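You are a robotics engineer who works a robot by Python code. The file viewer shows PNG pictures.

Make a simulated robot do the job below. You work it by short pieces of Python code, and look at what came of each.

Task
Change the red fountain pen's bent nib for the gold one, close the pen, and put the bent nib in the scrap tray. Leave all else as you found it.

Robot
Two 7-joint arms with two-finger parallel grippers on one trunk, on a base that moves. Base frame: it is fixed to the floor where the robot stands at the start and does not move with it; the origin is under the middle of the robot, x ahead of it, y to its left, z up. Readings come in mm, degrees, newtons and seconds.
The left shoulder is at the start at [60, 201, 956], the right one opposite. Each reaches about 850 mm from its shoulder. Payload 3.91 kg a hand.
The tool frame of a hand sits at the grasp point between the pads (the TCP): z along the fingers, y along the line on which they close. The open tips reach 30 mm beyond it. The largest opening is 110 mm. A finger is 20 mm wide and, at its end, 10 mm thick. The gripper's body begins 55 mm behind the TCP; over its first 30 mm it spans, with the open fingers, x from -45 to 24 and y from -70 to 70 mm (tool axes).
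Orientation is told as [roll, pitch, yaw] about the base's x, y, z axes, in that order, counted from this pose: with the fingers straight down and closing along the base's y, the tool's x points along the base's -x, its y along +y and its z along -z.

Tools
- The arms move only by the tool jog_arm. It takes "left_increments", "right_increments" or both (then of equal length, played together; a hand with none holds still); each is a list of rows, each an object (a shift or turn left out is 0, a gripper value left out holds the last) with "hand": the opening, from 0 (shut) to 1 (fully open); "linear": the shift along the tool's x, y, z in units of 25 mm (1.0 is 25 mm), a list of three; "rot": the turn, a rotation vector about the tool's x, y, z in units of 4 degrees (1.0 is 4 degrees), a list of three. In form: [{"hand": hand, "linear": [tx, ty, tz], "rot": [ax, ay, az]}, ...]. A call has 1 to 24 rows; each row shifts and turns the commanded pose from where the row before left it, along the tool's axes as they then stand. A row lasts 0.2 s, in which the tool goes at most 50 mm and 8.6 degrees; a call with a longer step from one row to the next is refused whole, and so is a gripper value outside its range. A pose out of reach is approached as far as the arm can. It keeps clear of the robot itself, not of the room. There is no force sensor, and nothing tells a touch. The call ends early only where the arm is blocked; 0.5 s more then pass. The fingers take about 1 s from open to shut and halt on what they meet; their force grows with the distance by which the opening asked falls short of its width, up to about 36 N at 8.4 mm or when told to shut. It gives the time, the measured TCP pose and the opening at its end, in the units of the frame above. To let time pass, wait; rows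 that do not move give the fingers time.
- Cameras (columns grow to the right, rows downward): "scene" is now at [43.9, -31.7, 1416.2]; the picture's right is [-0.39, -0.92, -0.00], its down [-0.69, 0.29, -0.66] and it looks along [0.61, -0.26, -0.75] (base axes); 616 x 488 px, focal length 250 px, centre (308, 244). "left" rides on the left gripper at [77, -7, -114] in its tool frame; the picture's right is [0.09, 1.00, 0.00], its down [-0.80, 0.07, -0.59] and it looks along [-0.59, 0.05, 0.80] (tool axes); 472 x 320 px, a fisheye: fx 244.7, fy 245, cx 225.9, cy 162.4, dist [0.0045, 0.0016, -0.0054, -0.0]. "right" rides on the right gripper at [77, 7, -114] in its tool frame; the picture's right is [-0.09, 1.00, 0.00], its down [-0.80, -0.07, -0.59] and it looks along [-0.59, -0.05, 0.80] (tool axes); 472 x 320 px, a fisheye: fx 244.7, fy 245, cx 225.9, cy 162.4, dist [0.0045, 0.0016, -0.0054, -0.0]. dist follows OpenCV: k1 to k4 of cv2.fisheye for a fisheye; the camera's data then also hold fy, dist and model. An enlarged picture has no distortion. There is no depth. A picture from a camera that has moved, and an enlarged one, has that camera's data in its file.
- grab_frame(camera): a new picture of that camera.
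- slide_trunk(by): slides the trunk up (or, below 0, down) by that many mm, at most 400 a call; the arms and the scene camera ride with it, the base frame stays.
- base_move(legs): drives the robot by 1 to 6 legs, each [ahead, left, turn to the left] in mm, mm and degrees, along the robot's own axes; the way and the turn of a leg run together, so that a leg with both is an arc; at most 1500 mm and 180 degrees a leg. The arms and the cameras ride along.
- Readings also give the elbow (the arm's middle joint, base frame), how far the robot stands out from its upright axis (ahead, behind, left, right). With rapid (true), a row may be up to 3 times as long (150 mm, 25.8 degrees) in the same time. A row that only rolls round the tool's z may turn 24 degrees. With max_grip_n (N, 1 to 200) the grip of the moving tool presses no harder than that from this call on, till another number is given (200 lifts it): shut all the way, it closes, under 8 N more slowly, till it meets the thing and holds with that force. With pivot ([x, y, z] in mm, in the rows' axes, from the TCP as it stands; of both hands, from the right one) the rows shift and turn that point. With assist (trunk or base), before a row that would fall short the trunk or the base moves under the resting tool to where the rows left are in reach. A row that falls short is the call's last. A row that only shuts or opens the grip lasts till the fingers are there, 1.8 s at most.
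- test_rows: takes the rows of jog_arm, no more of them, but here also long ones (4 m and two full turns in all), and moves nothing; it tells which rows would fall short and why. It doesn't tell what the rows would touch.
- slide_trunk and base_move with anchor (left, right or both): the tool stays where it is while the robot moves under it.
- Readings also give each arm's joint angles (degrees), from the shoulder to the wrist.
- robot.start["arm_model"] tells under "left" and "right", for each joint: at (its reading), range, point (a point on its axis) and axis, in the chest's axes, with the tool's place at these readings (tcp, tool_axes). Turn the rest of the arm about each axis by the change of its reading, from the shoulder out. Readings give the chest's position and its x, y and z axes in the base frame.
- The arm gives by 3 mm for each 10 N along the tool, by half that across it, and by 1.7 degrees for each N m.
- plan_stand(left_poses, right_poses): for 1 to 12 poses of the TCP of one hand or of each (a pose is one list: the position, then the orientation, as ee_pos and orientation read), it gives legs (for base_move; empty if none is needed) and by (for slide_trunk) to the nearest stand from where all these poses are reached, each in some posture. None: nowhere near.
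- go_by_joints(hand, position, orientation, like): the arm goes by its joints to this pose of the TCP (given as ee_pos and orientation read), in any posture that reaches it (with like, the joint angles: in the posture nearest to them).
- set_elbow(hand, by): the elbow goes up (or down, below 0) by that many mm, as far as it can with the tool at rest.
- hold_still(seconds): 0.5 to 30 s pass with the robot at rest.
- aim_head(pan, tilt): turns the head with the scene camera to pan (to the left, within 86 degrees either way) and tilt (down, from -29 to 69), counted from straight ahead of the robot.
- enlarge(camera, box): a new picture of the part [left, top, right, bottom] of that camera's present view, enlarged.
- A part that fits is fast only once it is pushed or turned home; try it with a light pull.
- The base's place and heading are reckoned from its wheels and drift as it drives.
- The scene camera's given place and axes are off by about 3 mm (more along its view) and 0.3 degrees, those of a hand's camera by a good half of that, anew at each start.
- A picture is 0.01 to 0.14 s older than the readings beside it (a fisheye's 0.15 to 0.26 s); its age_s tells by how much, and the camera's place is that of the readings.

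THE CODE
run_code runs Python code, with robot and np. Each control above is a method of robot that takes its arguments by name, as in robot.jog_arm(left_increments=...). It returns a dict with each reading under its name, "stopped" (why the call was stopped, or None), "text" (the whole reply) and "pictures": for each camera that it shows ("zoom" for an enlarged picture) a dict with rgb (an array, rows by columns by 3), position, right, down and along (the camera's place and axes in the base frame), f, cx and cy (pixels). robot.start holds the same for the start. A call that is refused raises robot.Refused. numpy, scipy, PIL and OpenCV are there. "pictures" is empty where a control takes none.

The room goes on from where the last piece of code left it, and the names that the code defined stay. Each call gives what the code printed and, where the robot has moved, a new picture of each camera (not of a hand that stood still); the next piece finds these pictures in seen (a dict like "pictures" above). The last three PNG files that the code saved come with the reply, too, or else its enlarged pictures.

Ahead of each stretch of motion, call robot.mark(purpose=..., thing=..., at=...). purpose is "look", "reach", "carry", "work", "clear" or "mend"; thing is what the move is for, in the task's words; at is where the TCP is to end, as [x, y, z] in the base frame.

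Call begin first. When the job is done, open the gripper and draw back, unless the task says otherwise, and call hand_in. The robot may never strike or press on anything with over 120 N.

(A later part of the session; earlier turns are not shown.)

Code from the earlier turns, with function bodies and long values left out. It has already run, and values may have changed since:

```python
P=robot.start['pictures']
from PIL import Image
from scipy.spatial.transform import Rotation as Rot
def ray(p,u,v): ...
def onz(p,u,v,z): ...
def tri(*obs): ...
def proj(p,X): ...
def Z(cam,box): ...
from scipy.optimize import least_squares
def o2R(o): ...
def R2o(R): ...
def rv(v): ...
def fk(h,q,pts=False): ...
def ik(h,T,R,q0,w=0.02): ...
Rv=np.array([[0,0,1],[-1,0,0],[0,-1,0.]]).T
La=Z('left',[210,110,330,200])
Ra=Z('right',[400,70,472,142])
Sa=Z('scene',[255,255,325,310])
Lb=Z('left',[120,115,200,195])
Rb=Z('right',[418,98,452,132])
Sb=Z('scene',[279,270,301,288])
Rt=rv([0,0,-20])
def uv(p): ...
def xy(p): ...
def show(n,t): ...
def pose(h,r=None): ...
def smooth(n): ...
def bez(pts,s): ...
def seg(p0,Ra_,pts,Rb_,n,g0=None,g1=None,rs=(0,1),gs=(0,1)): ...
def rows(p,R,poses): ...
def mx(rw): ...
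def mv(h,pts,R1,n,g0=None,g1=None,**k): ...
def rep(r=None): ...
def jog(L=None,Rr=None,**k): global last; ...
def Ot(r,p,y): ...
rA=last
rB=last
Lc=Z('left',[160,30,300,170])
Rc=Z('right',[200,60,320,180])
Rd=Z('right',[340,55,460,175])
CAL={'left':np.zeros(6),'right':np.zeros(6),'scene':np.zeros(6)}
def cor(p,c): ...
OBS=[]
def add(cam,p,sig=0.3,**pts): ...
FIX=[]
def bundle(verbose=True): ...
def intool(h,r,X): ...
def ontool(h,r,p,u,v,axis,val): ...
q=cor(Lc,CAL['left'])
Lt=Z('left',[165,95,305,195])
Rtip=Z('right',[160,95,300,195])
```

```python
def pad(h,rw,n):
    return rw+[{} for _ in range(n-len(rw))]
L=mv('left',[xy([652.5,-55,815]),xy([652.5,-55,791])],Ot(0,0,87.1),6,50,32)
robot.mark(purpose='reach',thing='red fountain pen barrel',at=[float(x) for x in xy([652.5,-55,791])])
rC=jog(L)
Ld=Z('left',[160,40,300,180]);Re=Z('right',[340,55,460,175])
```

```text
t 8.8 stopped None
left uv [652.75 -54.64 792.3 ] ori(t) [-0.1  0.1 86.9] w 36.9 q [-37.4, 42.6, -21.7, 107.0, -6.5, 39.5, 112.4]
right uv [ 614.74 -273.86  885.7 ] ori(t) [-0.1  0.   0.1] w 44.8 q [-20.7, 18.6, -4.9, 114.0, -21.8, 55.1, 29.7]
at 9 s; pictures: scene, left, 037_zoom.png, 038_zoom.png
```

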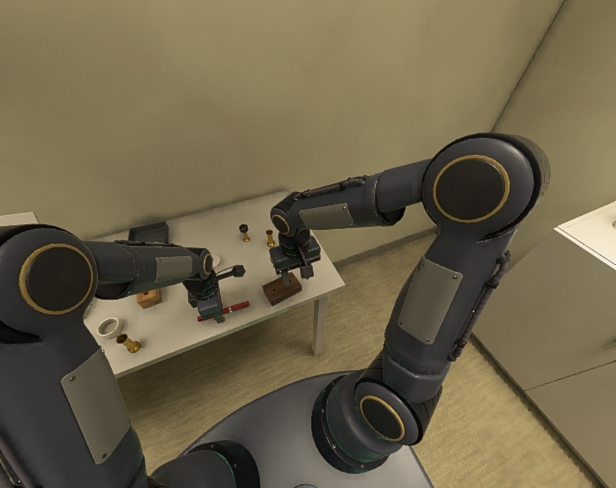

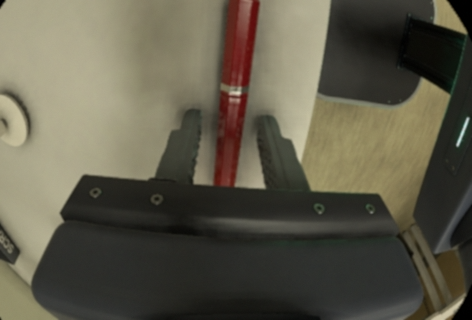

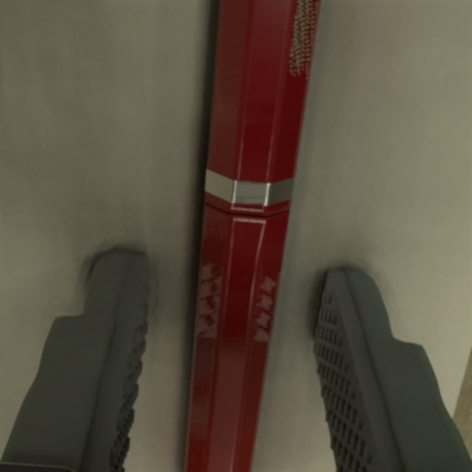

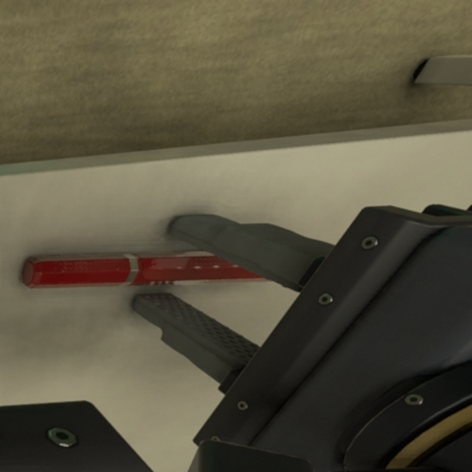

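```python
MOUNT={}
def camR(p):
    C=np.array([p['right'],p['down'],p['along']],float).T;U,_,Vt=np.linalg.svd(C);return U@Vt
for h,prs in (('left',[(robot.start,P['left']),(rA,La),(rB,Lc),(rC,Ld)]),('right',[(robot.start,P['right']),(rA,Ra),(rB,Rc),(rC,Re)])):
    ts=[];Rs=[]
    for r_,p in prs:
        T,R=pose(h,r_);ts.append(R.T@(p['position']-T));Rs.append(R.T@camR(p));print(h,ts[-1],p['position'],np.degrees(Rot.from_matrix(Rs[0].T@Rs[-1]).as_rotvec()))
    MOUNT[h]=(np.mean(ts,0),Rot.from_matrix(Rs).mean().as_matrix())
print(MOUNT)
def tool(h,p):
    t,M=MOUNT[h];R=camR(p)@M.T;return np.array(p['position'])-R@t,R
def tpt(h,p,x):
    T,R=tool(h,p);return T+R@np.array(x,float)
for h,p,w,pts in (('left',Lt,50.1,[(91,122,10,-1),(351,145,10,1),(333,230,-10,1)]),('right',Rtip,44.8,[(101,140,10,-1),(336,121,10,1),(116,222,-10,-1)])):
    for u,v,x,s in pts: FIX.append((h,p,tpt(h,p,[x*0.98,s*(w/2+0.9),30]),u,v,0.3))
add('left',Ld,0.3,band=(251,194))
PT=bundle()
T,R=tool('left',Ld);print('tool',uv(T),'band in tool',R.T@(PT['band']-T))
```

```text
left [  77.3   -7.9 -113.6] [ 231.8  -20.2 1040.8] [0. 0. 0.]
left [  75.84   -6.52 -113.41] [ 384.9 -293.3 1040.8] [ 0.04 -0.18  0.08]
left [  78.03   -7.12 -114.44] [ 572.5 -344.2  954.1] [ 0.06 -0.07  0.02]
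left [  77.5    -7.08 -113.35] [ 570.7 -348.4  905.8] [ 0.2  -0.01 -0.09]
right [  77.6     6.6  -114.19] [ 312.  -403.9 1019.4] [0. 0. 0.]
right [  78.45    7.9  -114.95] [ 328.3 -680.  1020.1] [-0.07  0.12  0.08]
right [  77.32    7.44 -113.61] [ 413.5 -433.7  999.2] [-0.01  0.06  0.13]
right [  77.41    7.41 -113.71] [ 413.8 -434.1  999.4] [-0.01  0.06  0.15]
{'left': (array([  77.17,   -7.15, -113.7 ]), array([[ 0.09, -0.8 , -0.59],
       [ 1.  ,  0.07,  0.05],
       [ 0.  , -0.59,  0.8 ]])), 'right': (array([  77.7 ,    7.34, -114.12]), array([[-0.09, -0.8 , -0.59],
       [ 1.  , -0.07, -0.05],
       [ 0.  , -0.59,  0.8 ]]))}
left [-3.01  1.34  1.93  0.1   0.23  0.13] [0.41 0.44 0.66 0.12 0.11 0.14]
right [-0.85  1.27  3.12 -0.25  0.11 -0.08] [0.37 0.51 0.67 0.17 0.11 0.03]
scene [ 1.83  1.34 -4.42 -0.2   0.27 -0.01] [2.83 2.78 2.62 0.21 0.21 0.24]
band [651.17 -85.67 777.22] [0.32 0.35 0.92]
bfl [ 617.83 -195.3   757.86] [0.43 0.28 0.79]
bfr [ 632.31 -293.72  758.02] [0.42 0.35 0.66]
bl [ 676.2  -186.53  787.71] [0.48 0.28 0.79]
br [ 690.59 -285.2   788.14] [0.43 0.35 0.69]
capend [ 650.24 -137.11  765.74] [0.79 0.8  1.12]
fl [ 617.68 -195.2   787.5 ] [0.4  0.28 0.75]
fr [ 632.44 -293.8   786.92] [0.38 0.33 0.64]
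hole [ 650.78 -215.25  787.43] [0.42 0.29 0.73]
tip [ 658.32 -265.1   811.81] [0.54 0.49 0.76]
res [ 0.06 -0.13  0.41 -0.28 -0.38  0.44 -0.39  0.08 -0.53  0.29 -0.01  0.05 -0.4   0.98  0.06  0.32 -0.05 -0.27  0.19  0.41 -0.01 -0.44  0.03 -0.4
 -0.02 -0.08  0.24  0.38  0.23 -1.23  0.33  0.73  0.43  0.44 -0.21 -1.4   1.04  1.76  0.26  1.21 -0.98 -0.09  0.15  1.23 -0.07 -0.53  0.4   0.49
  0.27 -1.19 -0.08 -0.1  -0.51  0.78  0.02  0.04  0.    0.02 -0.07 -0.77 -1.28  1.2  -0.12  0.09 -0.4  -0.63 -0.39 -1.09  0.78 -1.09  0.6   0.79]
tool [652.54 -55.23 791.78] band in tool [30.42 -0.19 14.68]
at 9 s; pictures: none, as the robot has not moved
```

```python
robot.mark(purpose='reach',thing='red fountain pen barrel',at=[float(x) for x in xy([652.5,-55,791])])
rD=jog([{'hand':0}])
Le=Z('left',[160,40,300,180])
PEN0=tool('left',Le)
```

```text
t 9.4 stopped None
left uv [652.72 -54.55 792.8 ] ori(t) [-0.1  0.1 87. ] w 15.2 q [-37.5, 42.5, -21.7, 107.0, -6.5, 39.7, 112.4]
right uv [ 614.74 -273.86  885.7 ] ori(t) [-0.1  0.   0.1] w 44.8 q [-20.7, 18.6, -4.9, 114.0, -21.8, 55.1, 29.7]
at 9 s; pictures: scene, left, 041_zoom.png
```

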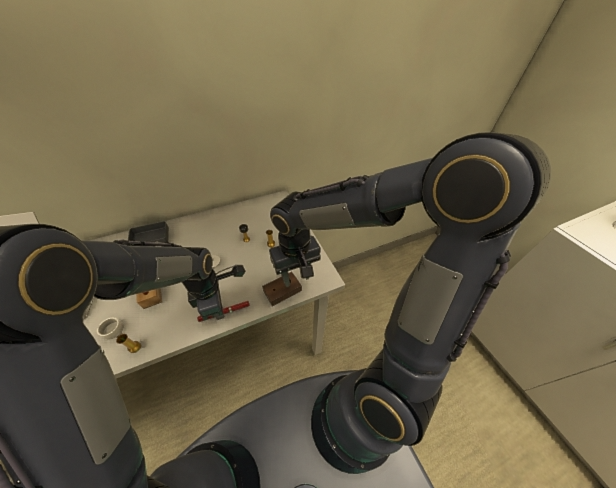

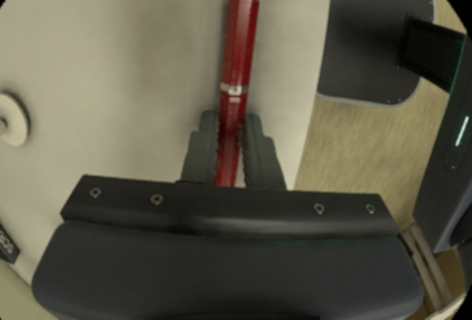

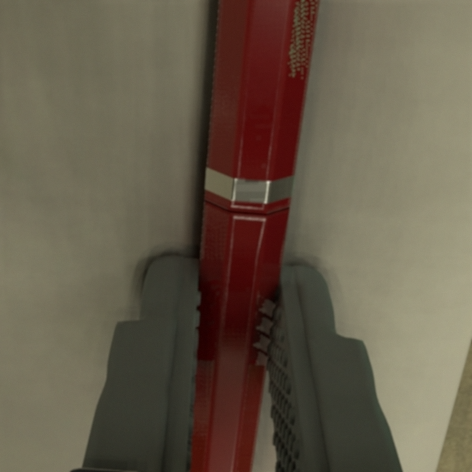

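```python
Rwork=Rt@rv([0,0,15])@Rv
PA=np.array([635,-60,895.])
Tw=xy(PA)-Rwork@np.array([0,0,23.3])
p,R=pose('left')
Lp=seg(p,R,[p+[0,0,70],Tw+[0,0,0],Tw],Rwork,19,rs=(0.1,1))
L=rows(p,R,Lp)
p2,R2=pose('right')
Rp=[(p2,R2,None)]*8+seg(p2,R2,[xy([620,-270,1000]),xy([635,-200,1045]),xy([635,-60,1030])],Ot(0,0,0),16,45,40)
Rr=rows(p2,R2,Rp);L=pad('left',L,24)
print(mx(L),mx(Rr))
def cloud(T,R,w=40):
    pts=[]
    for x in(-45,24):
        for y in(-75,0,75):
            for z in(-55,-85,-120): pts.append([x,y,z])
    for y in(-1,1): 
        for z in(30,0,-30): pts.append([0,y*(w/2+10),z])
    for x in (55,105):
        for y in(-30,30):
            for z in(-100,-140): pts.append([x,y,z])
    return np.array(pts)@R.T+T
from scipy.spatial.distance import cdist
Lp2=Lp+[Lp[-1]]*5
print([int(cdist(np.r_[cloud(a_[0],a_[1],16),[a_[0]+a_[1]@[83,0,23]]],cloud(b_[0],b_[1])).min()) for a_,b_ in zip(Lp2,Rp)])
print([int(min((a_[0]+a_[1]@[-58,0,32])[2],cloud(a_[0],a_[1],16)[:,2].min())) for a_ in Lp])
print(robot.test_rows(left_increments=L,right_increments=Rr)['text'])
```

```text
(np.float64(9.3), np.float64(6.7)) (np.float64(22.4), np.float64(0.0))
[41, 42, 46, 53, 66, 78, 95, 90, 90, 94, 99, 104, 109, 113, 116, 112, 101, 87, 72, 52, 35, 24, 27, 36]
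[766, 774, 781, 785, 790, 794, 798, 802, 806, 810, 814, 817, 821, 824, 827, 830, 833, 835, 836]
every row is in reach
at 9 s; pictures: scene
```

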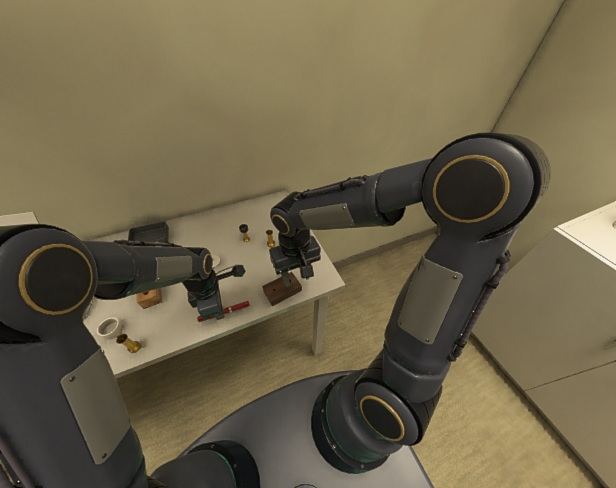

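```python
Rp=[(p2,R2,None)]*8+seg(p2,R2,[xy([620,-270,1000]),xy([635,-200,1045]),xy([635,-60,1030])],Ot(0,0,15),16,45,40)
Rr=rows(p2,R2,Rp)
robot.mark(purpose='carry',thing='red fountain pen',at=[float(x) for x in Tw])
rE=jog(L,Rr)
Lf=Z('left',[150,0,320,170]);Rf=Z('right',[160,40,300,180])
```

```text
t 15.4 stopped None
left uv [628.96 -38.4  894.2 ] ori(t) [-64.5  89.7  40.4] w 15.1 q [36.7, 39.5, 20.9, 124.7, 74.6, 60.6, 15.9]
right uv [ 634.7   -60.89 1031.1 ] ori(t) [ 0.   0.1 14.8] w 40.9 q [-40.7, 34.8, 6.8, 74.9, -17.5, 85.8, 35.6]
at 15 s; pictures: scene, right, left, 046_zoom.png, 047_zoom.png
```

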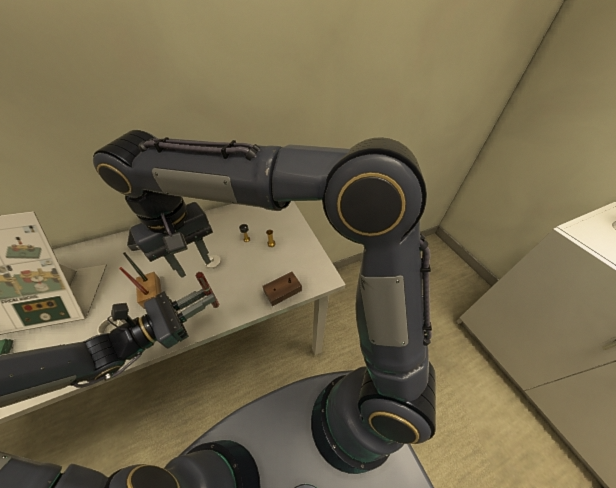

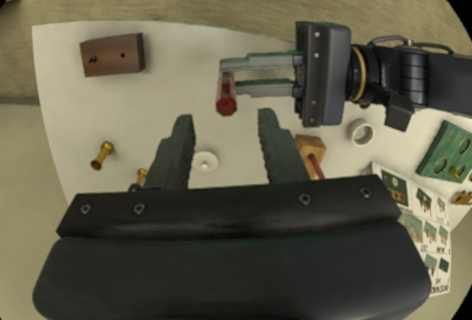

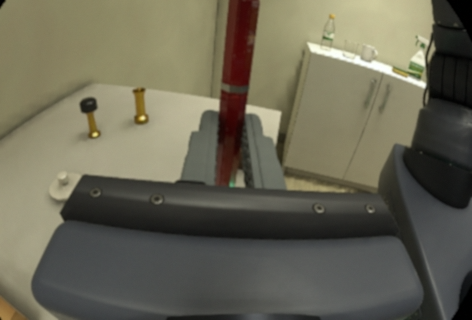

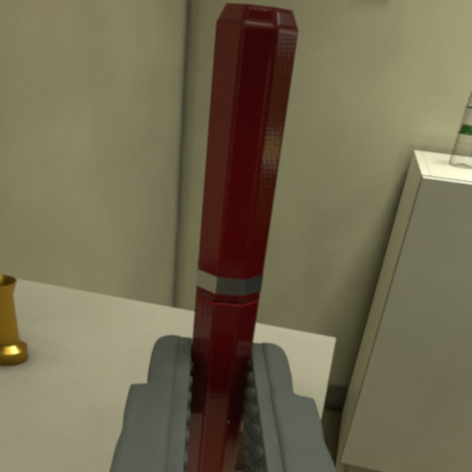

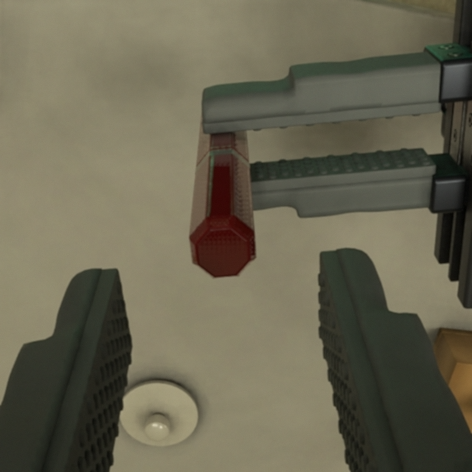

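```python
Lf2=Z('left',[205,0,275,70]);Rf2=Z('right',[200,55,265,120])
lf=cor(Lf,CAL['left']);rf=cor(Rf,CAL['right'])
t=tri((lf,258,9),(rf,222,251));show('cap top',t)
TL,RL=tool('left',Lf);TR,RR=tool('right',Rf)
print(uv(TL),uv(TR));print('in left',RL.T@(t[0]-TL),'in right',RR.T@(t[0]-TR))
print(uv(RL[:,0])*100,uv(RR[:,2])*100)
```

```text
cap top [ 575.2  -274.49  975.43] [634.39 -61.21 975.43] [0.06, 0.06]
[628.13 -37.87 893.1 ] [ 634.87  -61.17 1030.42]
in left [82.37 -0.35 24.01] in right [ 0.44  0.05 54.99]
[ -0.33  -0.27 100.  ] [  -0.09    0.06 -100.  ]
at 15 s; pictures: 049_zoom.png, 050_zoom.png
```

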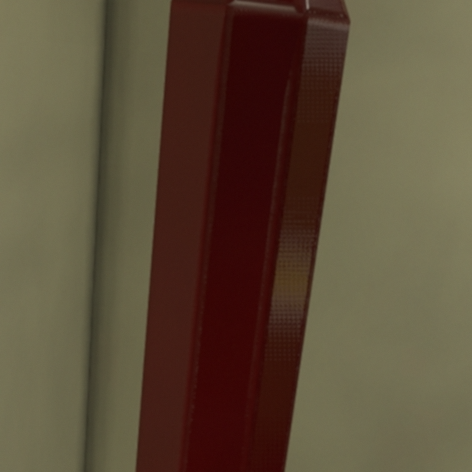

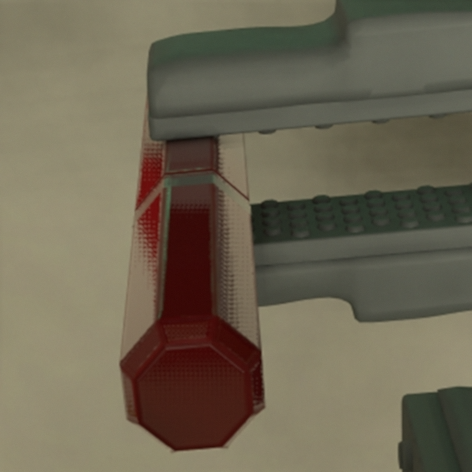

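```python
def rel(d,n,rot=(0,0,0),g0=None,g1=None):
    s=np.diff(np.r_[0,smooth(n)]);c=np.cumsum(s);out=[]
    for k,cc in zip(s,c):
        x={'linear':[float(a*k/25) for a in d],'rot':[float(a*k/4) for a in rot]}
        if g1 is not None: x['hand']=float((g1 if g0 is None else g0+(g1-g0)*cc)/110)
        out.append(x)
    return out
robot.mark(purpose='reach',thing='pen cap',at=[float(x) for x in TR+RR@[0.4,0,53]])
rF=jog(None,rel([0.4,0,53],6,g0=40,g1=28)+[{'hand':0}])
Lg=Z('left',[150,0,320,170]);Rg=Z('right',[160,40,300,180])
```

```text
t 17.5 stopped None
left uv [627.93 -38.77 892.7 ] ori(t) [-38.   89.8  67. ] w 15.1 q [36.7, 39.6, 20.9, 124.7, 74.6, 60.6, 15.8]
right uv [634.99 -61.96 977.4 ] ori(t) [ 0.3  0.2 14.8] w 15.6 q [-39.2, 36.3, 6.2, 82.3, -18.0, 76.7, 36.4]
at 18 s; pictures: scene, right, left, 052_zoom.png, 053_zoom.png
```

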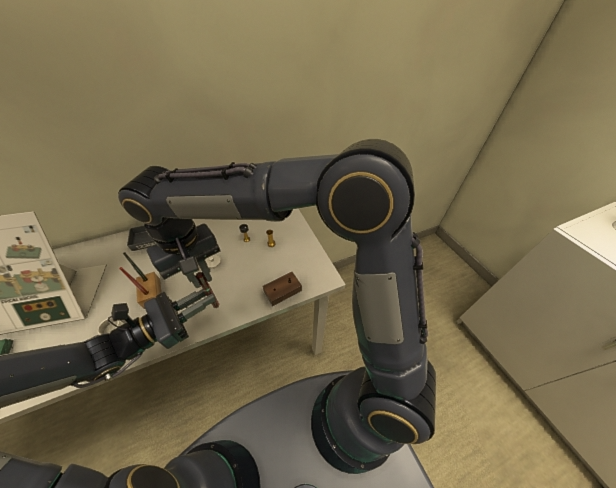

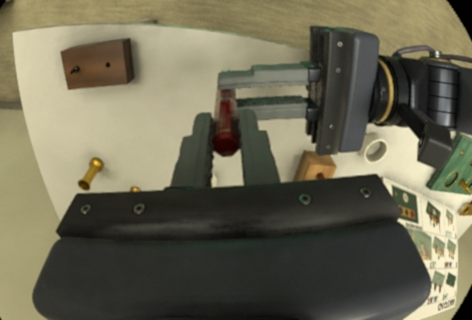

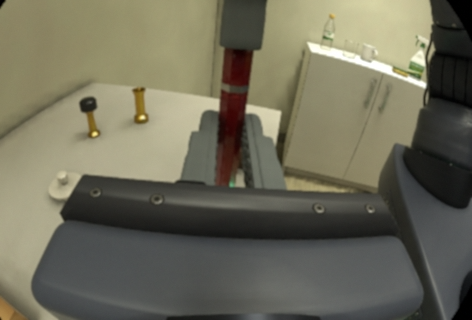

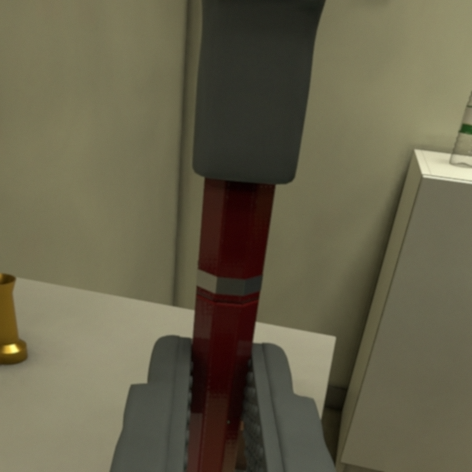

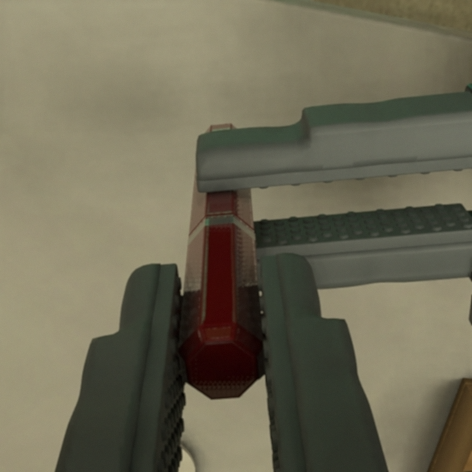

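```python
robot.mark(purpose='work',thing='pen cap',at=[float(x) for x in pose('right')[0]+[0,0,7]])
rG=jog(None,rel([0,0,-7],3))
Lh=Z('left',[150,0,320,170]);Rh=Z('right',[160,40,300,180])
print(uv(tool('left',Lg)[0]),uv(tool('left',Lh)[0]),uv(tool('right',Rg)[0]),uv(tool('right',Rh)[0]))
```

```text
t 18.4 stopped None
left uv [627.42 -38.53 892.7 ] ori(t) [-168.2   89.9  -63.2] w 15.1 q [36.9, 39.7, 20.9, 124.8, 74.5, 60.7, 15.7]
right uv [635.35 -61.51 984.9 ] ori(t) [ 0.3  0.2 14.8] w 15.6 q [-39.5, 36.0, 6.3, 81.3, -17.9, 78.1, 36.3]
[627.7  -37.07 892.1 ] [626.62 -36.67 891.8 ] [634.73 -62.   977.4 ] [634.34 -60.54 986.68]
at 18 s; pictures: scene, right, left, 056_zoom.png, 057_zoom.png
```

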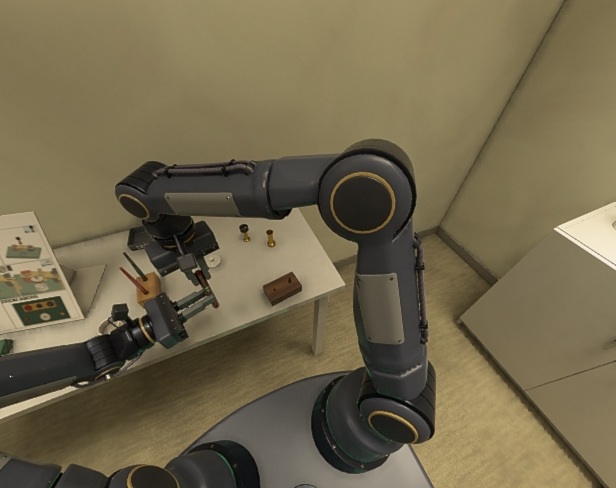

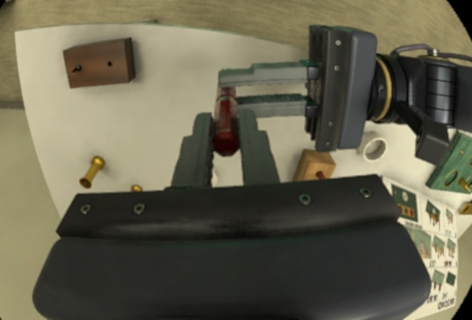

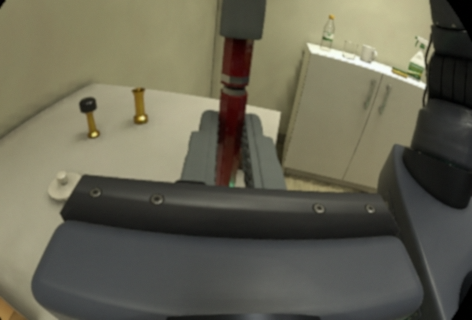

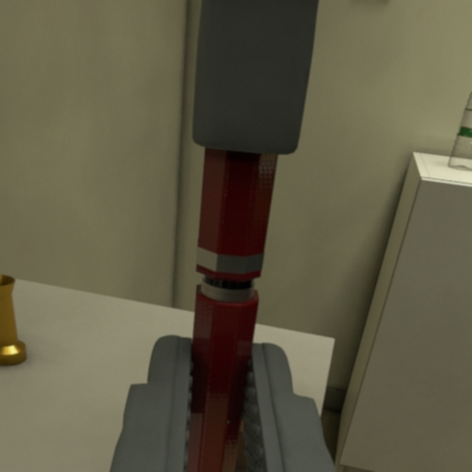

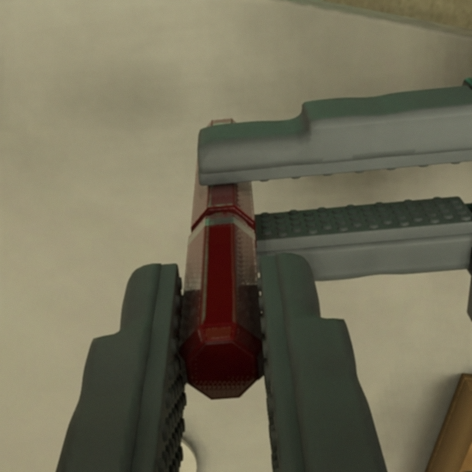

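```python
robot.mark(purpose='work',thing='pen cap',at=[float(x) for x in pose('right')[0]+[0,0,52]])
rH=jog(None,rel([0,0,-52],6))
Li=Z('left',[150,0,320,170]);Li2=Z('left',[200,15,280,105]);Ri=Z('right',[190,50,265,125])
```

```text
t 20.2 stopped None
left uv [627.86 -38.59 893.  ] ori(t) [-134.5   89.8  -29.6] w 15.1 q [36.8, 39.7, 20.9, 124.7, 74.5, 60.8, 15.8]
right uv [ 634.82  -60.63 1037.5 ] ori(t) [ 0.2  0.2 14.8] w 15.6 q [-41.0, 34.8, 6.8, 73.8, -17.2, 86.9, 35.5]
at 20 s; pictures: scene, right, left, 060_zoom.png, 061_zoom.png, 062_zoom.png
```

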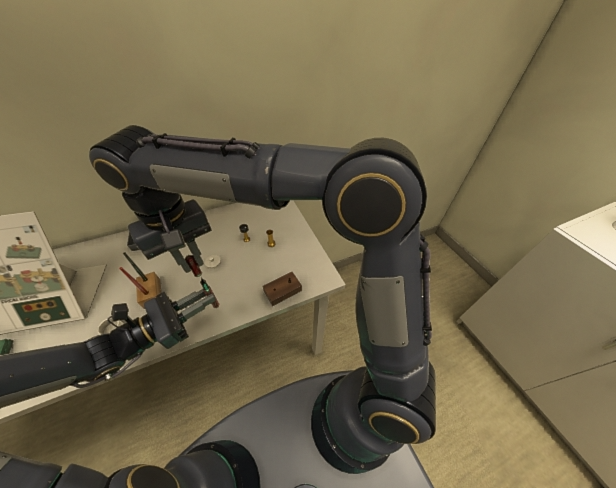

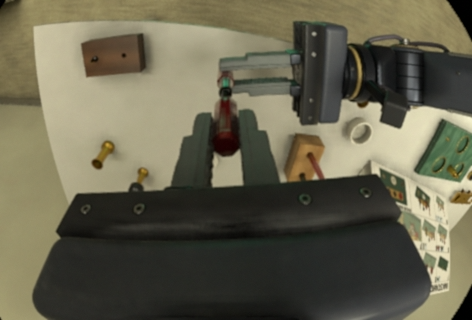

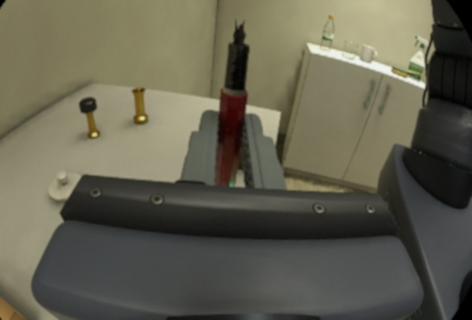

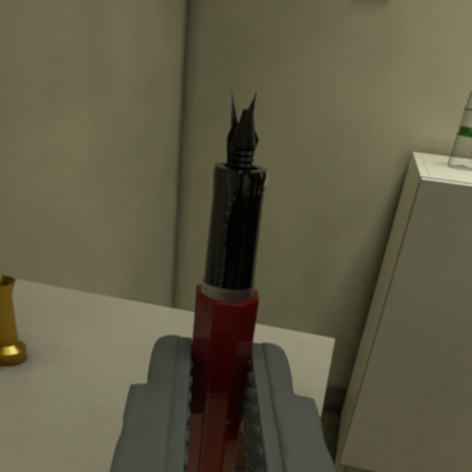

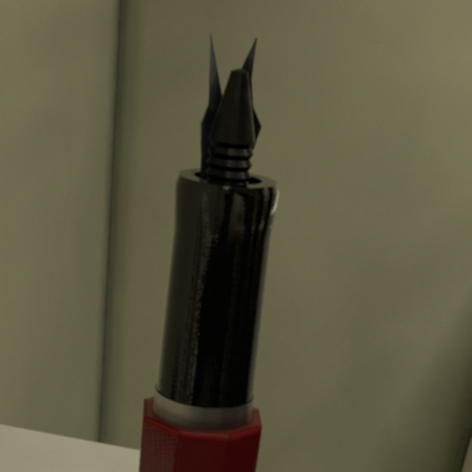

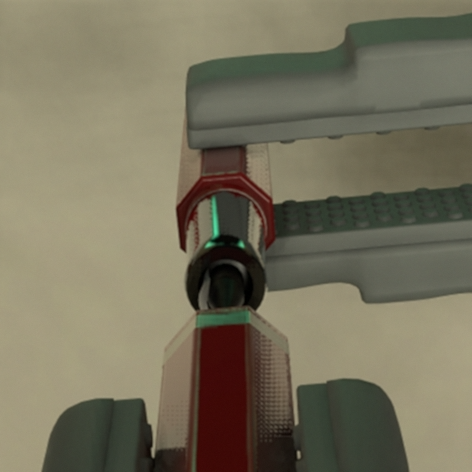

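```python
def ZZ(cam,box,name,gamma=0.55,scale=2):
    p=Z(cam,box);im=(255*(p['rgb']/255.)**gamma).astype(np.uint8)
    Image.fromarray(im).resize((im.shape[1]*scale,im.shape[0]*scale),Image.LANCZOS).save(name+'.png');return p
Lj=ZZ('left',[215,15,265,65],'a');Lk=ZZ('left',[210,55,260,105],'b');Rj=ZZ('right',[208,68,244,104],'c')
```

```text
at 20 s; pictures: a.png, b.png, c.png
```

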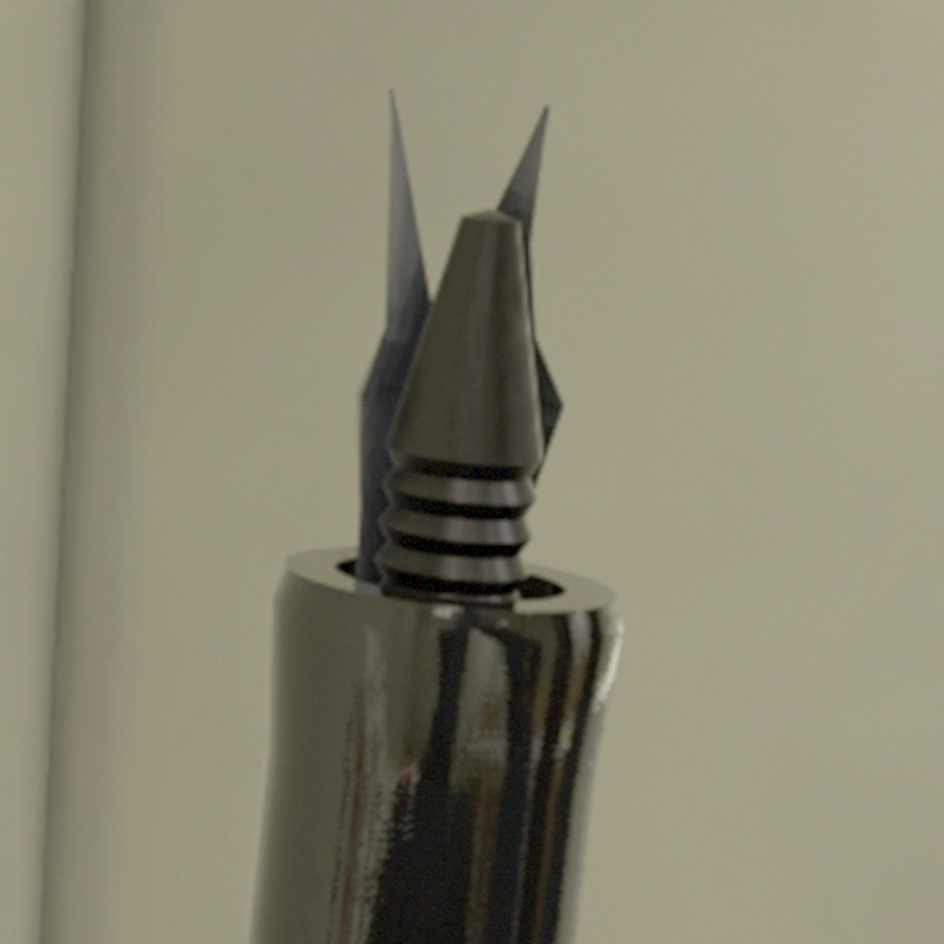

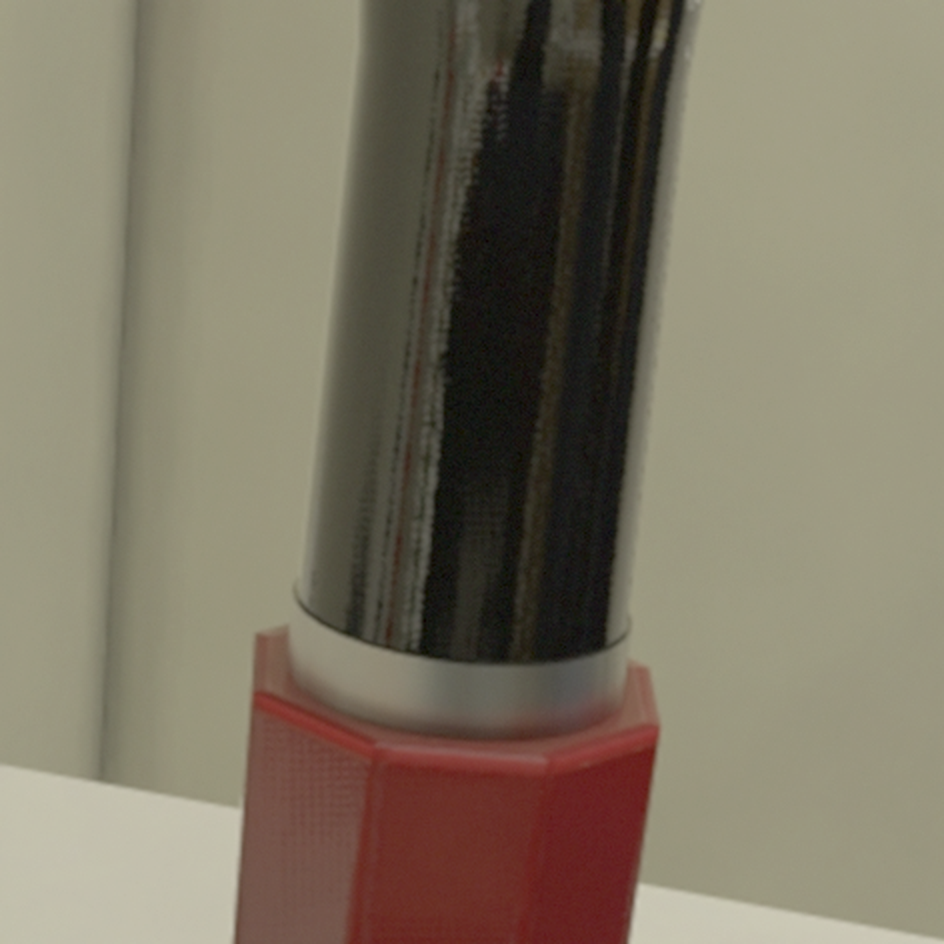

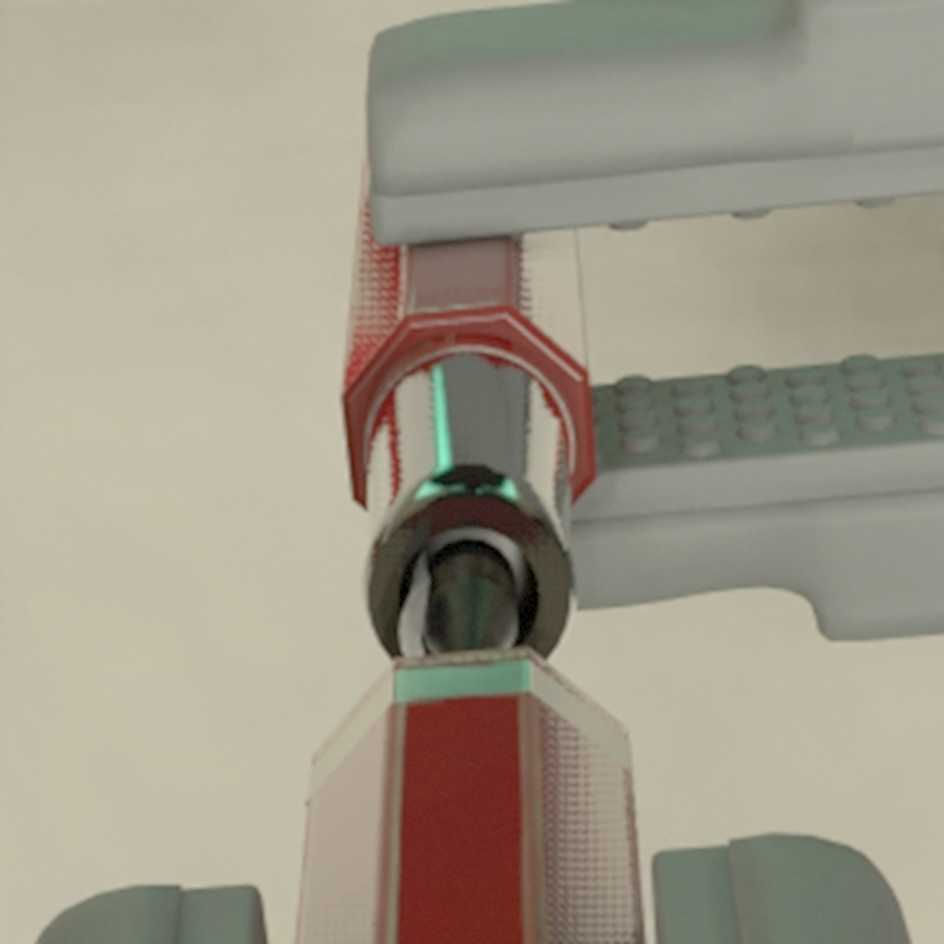

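```python
def onpen(p,r_,u,v,zax=23.8):
    # point in left tool frame on the plane z=zax (camera-relative, noise free)
    q=cor(p,CAL['left']);o,d=ray(q,u,v);T,R=tool('left',p);o=R.T@(o-T);d=R.T@d;return o+d*(zax-o[2])/d[2]
for n,(u,v) in dict(boreL=(337,566),boreR=(565,592),topL=(287,560),topR=(615,600),maxL=(275,605),maxR=(622,635),shL=(360,390),shR=(562,405),tipL=(391,90),tipR=(548,105),feedL=(380,530),feedR=(530,535),feedtip=(490,210)).items(): print(n,onpen(Lj,rH,u/2,v/2))
for n,(u,v) in dict(secL=(293,595),secR=(632,630),ringL=(288,660),ringR=(627,690),barL=(254,665),barR=(656,700),midL=(340,200),midR=(668,230)).items(): print(n,onpen(Lk,rH,u/2,v/2))
Rk=ZZ('right',[80,42,115,77],'a');Rl=ZZ('right',[106,38,141,73],'b')
im=(255*(Rb['rgb']/255.)**0.5).astype(np.uint8)[180:340,110:310];Image.fromarray(im).resize((1000,800),Image.LANCZOS).save('c.png')
```

```text
boreL [54.86 -4.23 23.8 ]
boreR [54.75  3.89 23.8 ]
topL [54.89 -6.01 23.8 ]
topR [54.66  5.7  23.8 ]
maxL [53.43 -6.29 23.8 ]
maxR [53.57  6.12 23.8 ]
shL [60.3  -4.02 23.8 ]
shR [60.47  2.96 23.8 ]
tipL [68.92 -3.94 23.8 ]
tipR [68.97  1.26 23.8 ]
feedL [56.11 -2.85 23.8 ]
feedR [56.42  2.41 23.8 ]
feedtip [65.89 -0.26 23.8 ]
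secL [28.94 -6.75 23.8 ]
secR [28.73  6.62 23.8 ]
ringL [26.36 -6.73 23.8 ]
ringR [26.33  6.76 23.8 ]
barL [26.04 -8.05 23.8 ]
barR [26.03  7.96 23.8 ]
midL [43.55 -6.24 23.8 ]
midR [43.58  5.86 23.8 ]
at 20 s; pictures: a.png, b.png, c.png
```

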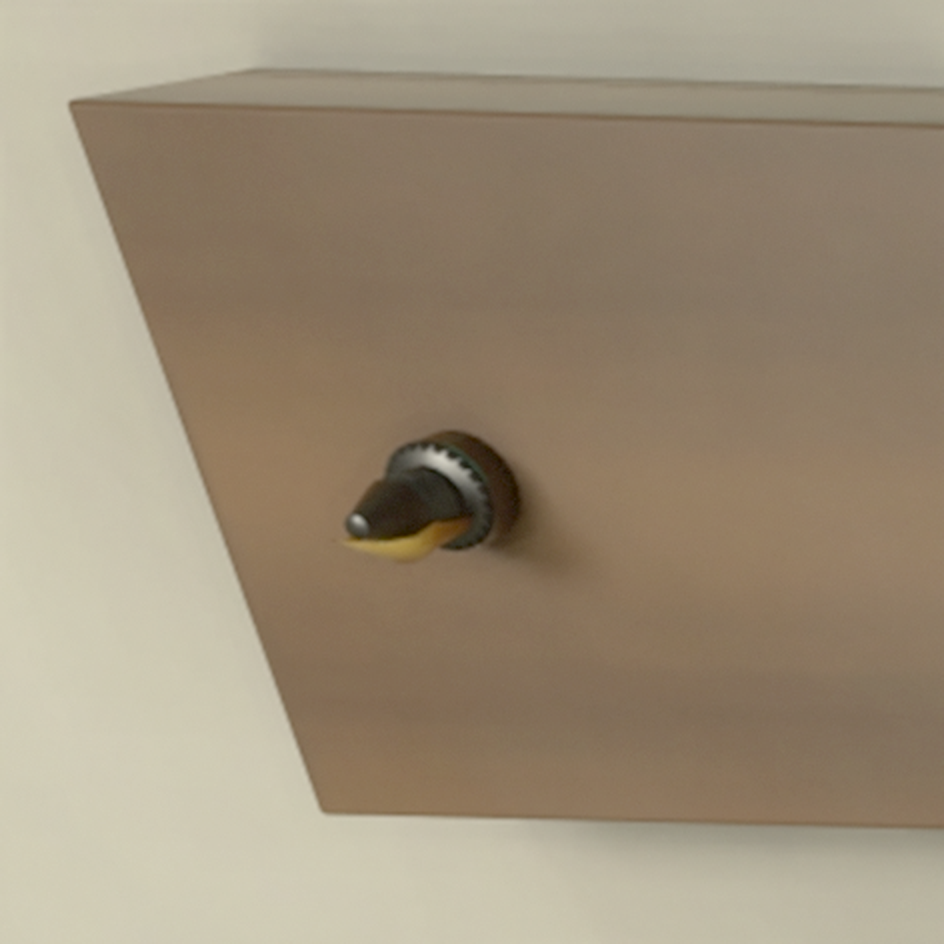

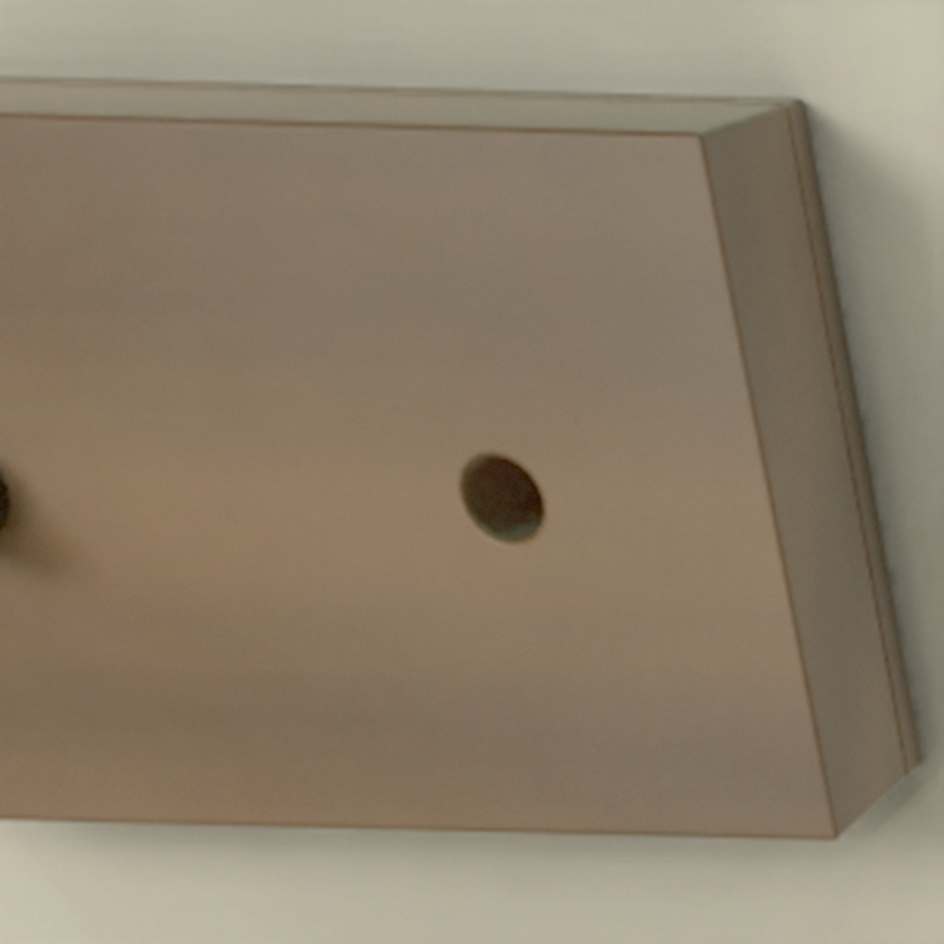

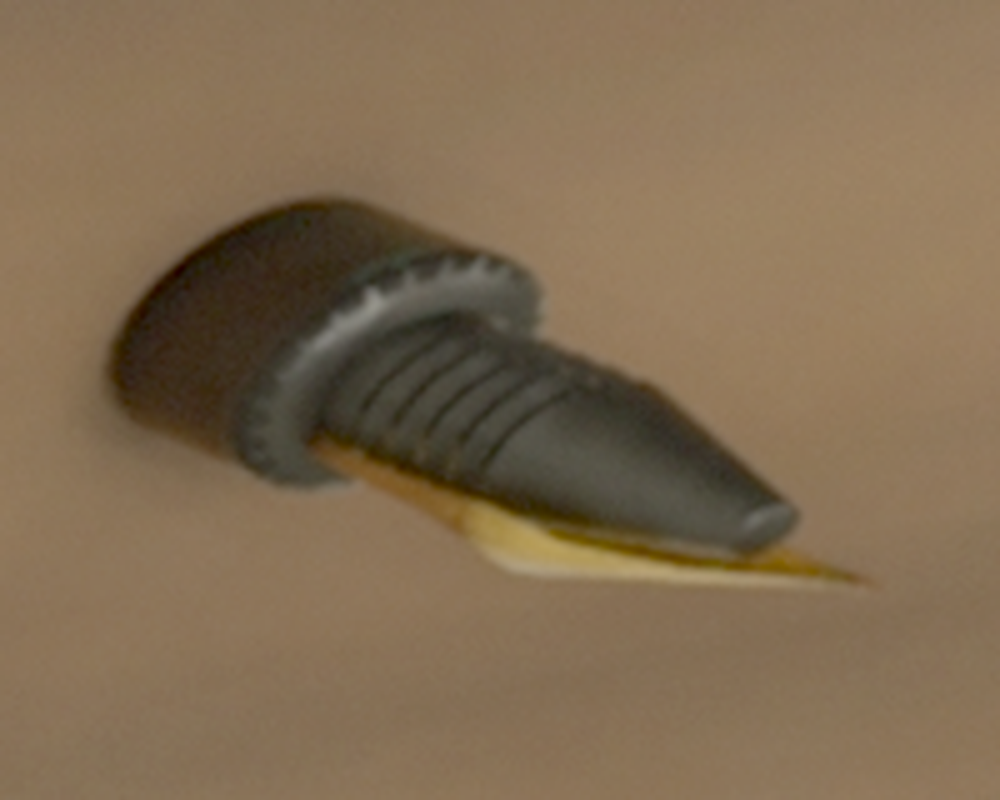

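```python
def circfit(p,cam,pts,z):
    q=cor(p,CAL[cam]);X=np.array([uv(onz(q,u,v,z))[:2] for u,v in pts])
    A=np.c_[2*X,np.ones(len(X))];s=np.linalg.lstsq(A,(X**2).sum(1),rcond=None)[0];r=np.sqrt(s[2]+s[0]**2+s[1]**2)
    return s[:2],round(2*r,2),round(float(np.std(np.linalg.norm(X-s[:2],axis=1))),2)
h2=lambda L:[(u/2,v/2) for u,v in L]
print('hole',circfit(Rl,'right',h2([(492,454),(461,490),(513,543),(544,508),(528,470),(474,525)]),787.5))
print('collar base',circfit(Rk,'right',h2([(452,431),(490,445),(514,476),(521,502),(505,535),(432,437)]),787.5))
print('collar top',circfit(Rk,'right',h2([(387,470),(402,447),(425,441),(465,455),(490,490),(492,520),(478,543),(455,549)]),792.5))
f5=lambda L:[(110+u/5,180+v/5) for u,v in L]
print('base Rb',circfit(Rb,'right',f5([(112,365),(135,310),(200,250),(270,210),(330,198),(125,405)]),787.5))
for z in (791.5,792.5,793.5): print('top Rb',z,circfit(Rb,'right',f5([(238,440),(262,370),(330,305),(420,255),(490,255),(540,295),(290,488)]),z))
print(onz(cor(Rb,CAL['right']),285,296,810.5),uv(onz(cor(Rb,CAL['right']),110+770/5,180+520/5,807.5)))
```

```text
hole (array([ 652.36, -215.95]), np.float64(7.64), 0.09)
collar base (array([ 659.98, -265.67]), np.float64(9.07), 0.05)
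collar top (array([ 659.88, -265.73]), np.float64(9.11), 0.11)
base Rb (array([ 658.35, -264.57]), np.float64(8.75), 0.05)
top Rb 791.5 (array([ 659.18, -262.78]), np.float64(9.26), 0.08)
top Rb 792.5 (array([ 658.67, -263.95]), np.float64(9.22), 0.08)
top Rb 793.5 (array([ 658.16, -265.12]), np.float64(9.18), 0.08)
[ 529.19 -472.95  810.5 ] [ 658.   -264.75  807.5 ]
at 20 s; pictures: none, as the robot has not moved
```

```python
CAP=np.array([760,-170.])
p,R=pose('right')
Rp=seg(p,R,[xy([720,-140,1050]),xy([*CAP,960]),xy([*CAP,826])],Ot(0,0,15),11)
Rp+=[(xy([*CAP,z]),Ot(0,0,15),None) for z in (820.5,817.8,816.8)]
Rr=rows(p,R,Rp);print(mx(Rr))
robot.mark(purpose='carry',thing='pen cap',at=[float(x) for x in xy([*CAP,816.8])])
rI=jog(None,Rr)
Rm=Z('right',[190,70,270,165]);Lm=Z('left',[40,120,200,260])
```

```text
(np.float64(34.1), np.float64(0.0))
t 23.3 stopped None
left uv [627.71 -38.75 893.  ] ori(t) [-127.2   89.9  -22.2] w 15.1 q [36.8, 39.7, 20.9, 124.7, 74.5, 60.8, 15.8]
right uv [ 759.99 -171.51  817.7 ] ori(t) [-0.3 -0.1 14.9] w 15.6 q [-19.8, 50.5, 0.0, 80.1, -22.5, 58.3, 18.4]
at 23 s; pictures: scene, right, left, 070_zoom.png, 071_zoom.png
```

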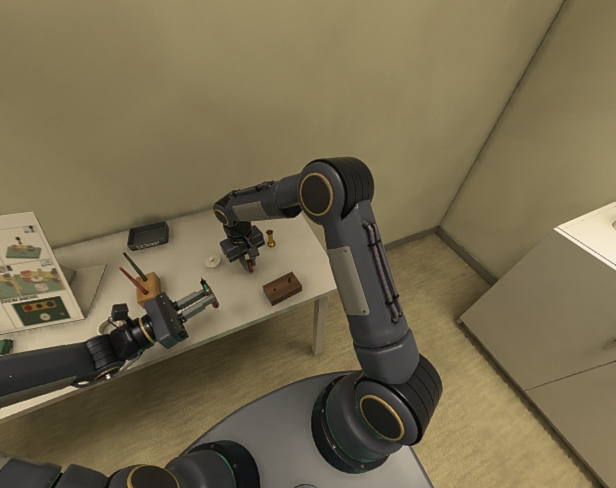

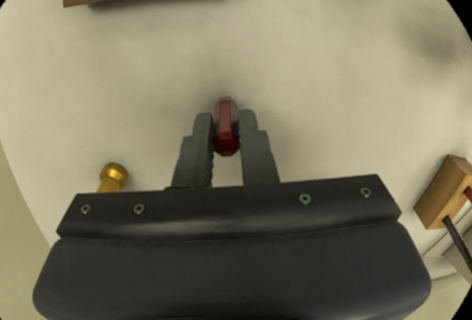

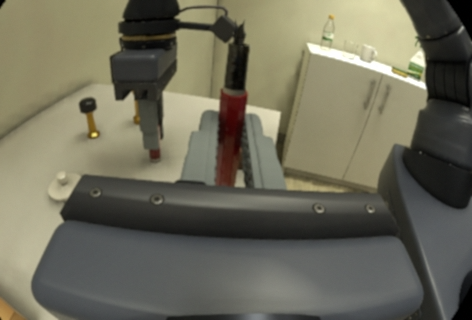

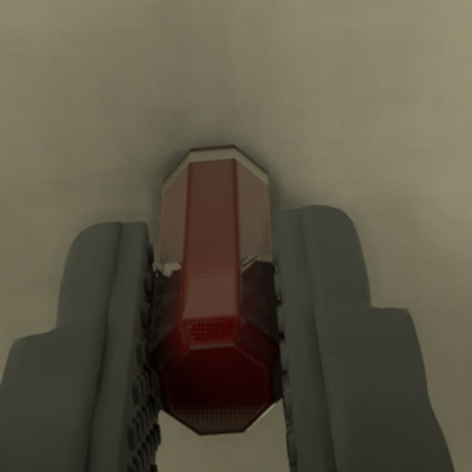

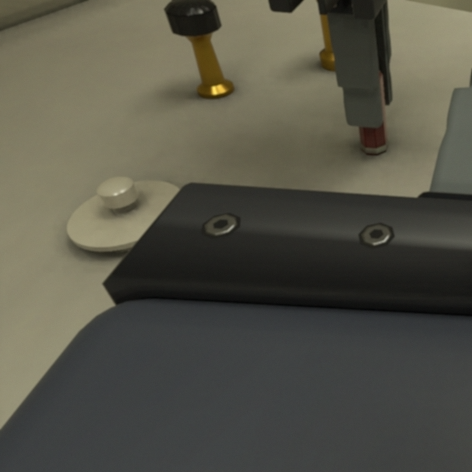

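```python
Ln=ZZ('left',[135,132,175,172],'a',0.7);Sn=ZZ('scene',[235,252,270,280],'b',0.7)
```

```text
at 23 s; pictures: a.png, b.png
```

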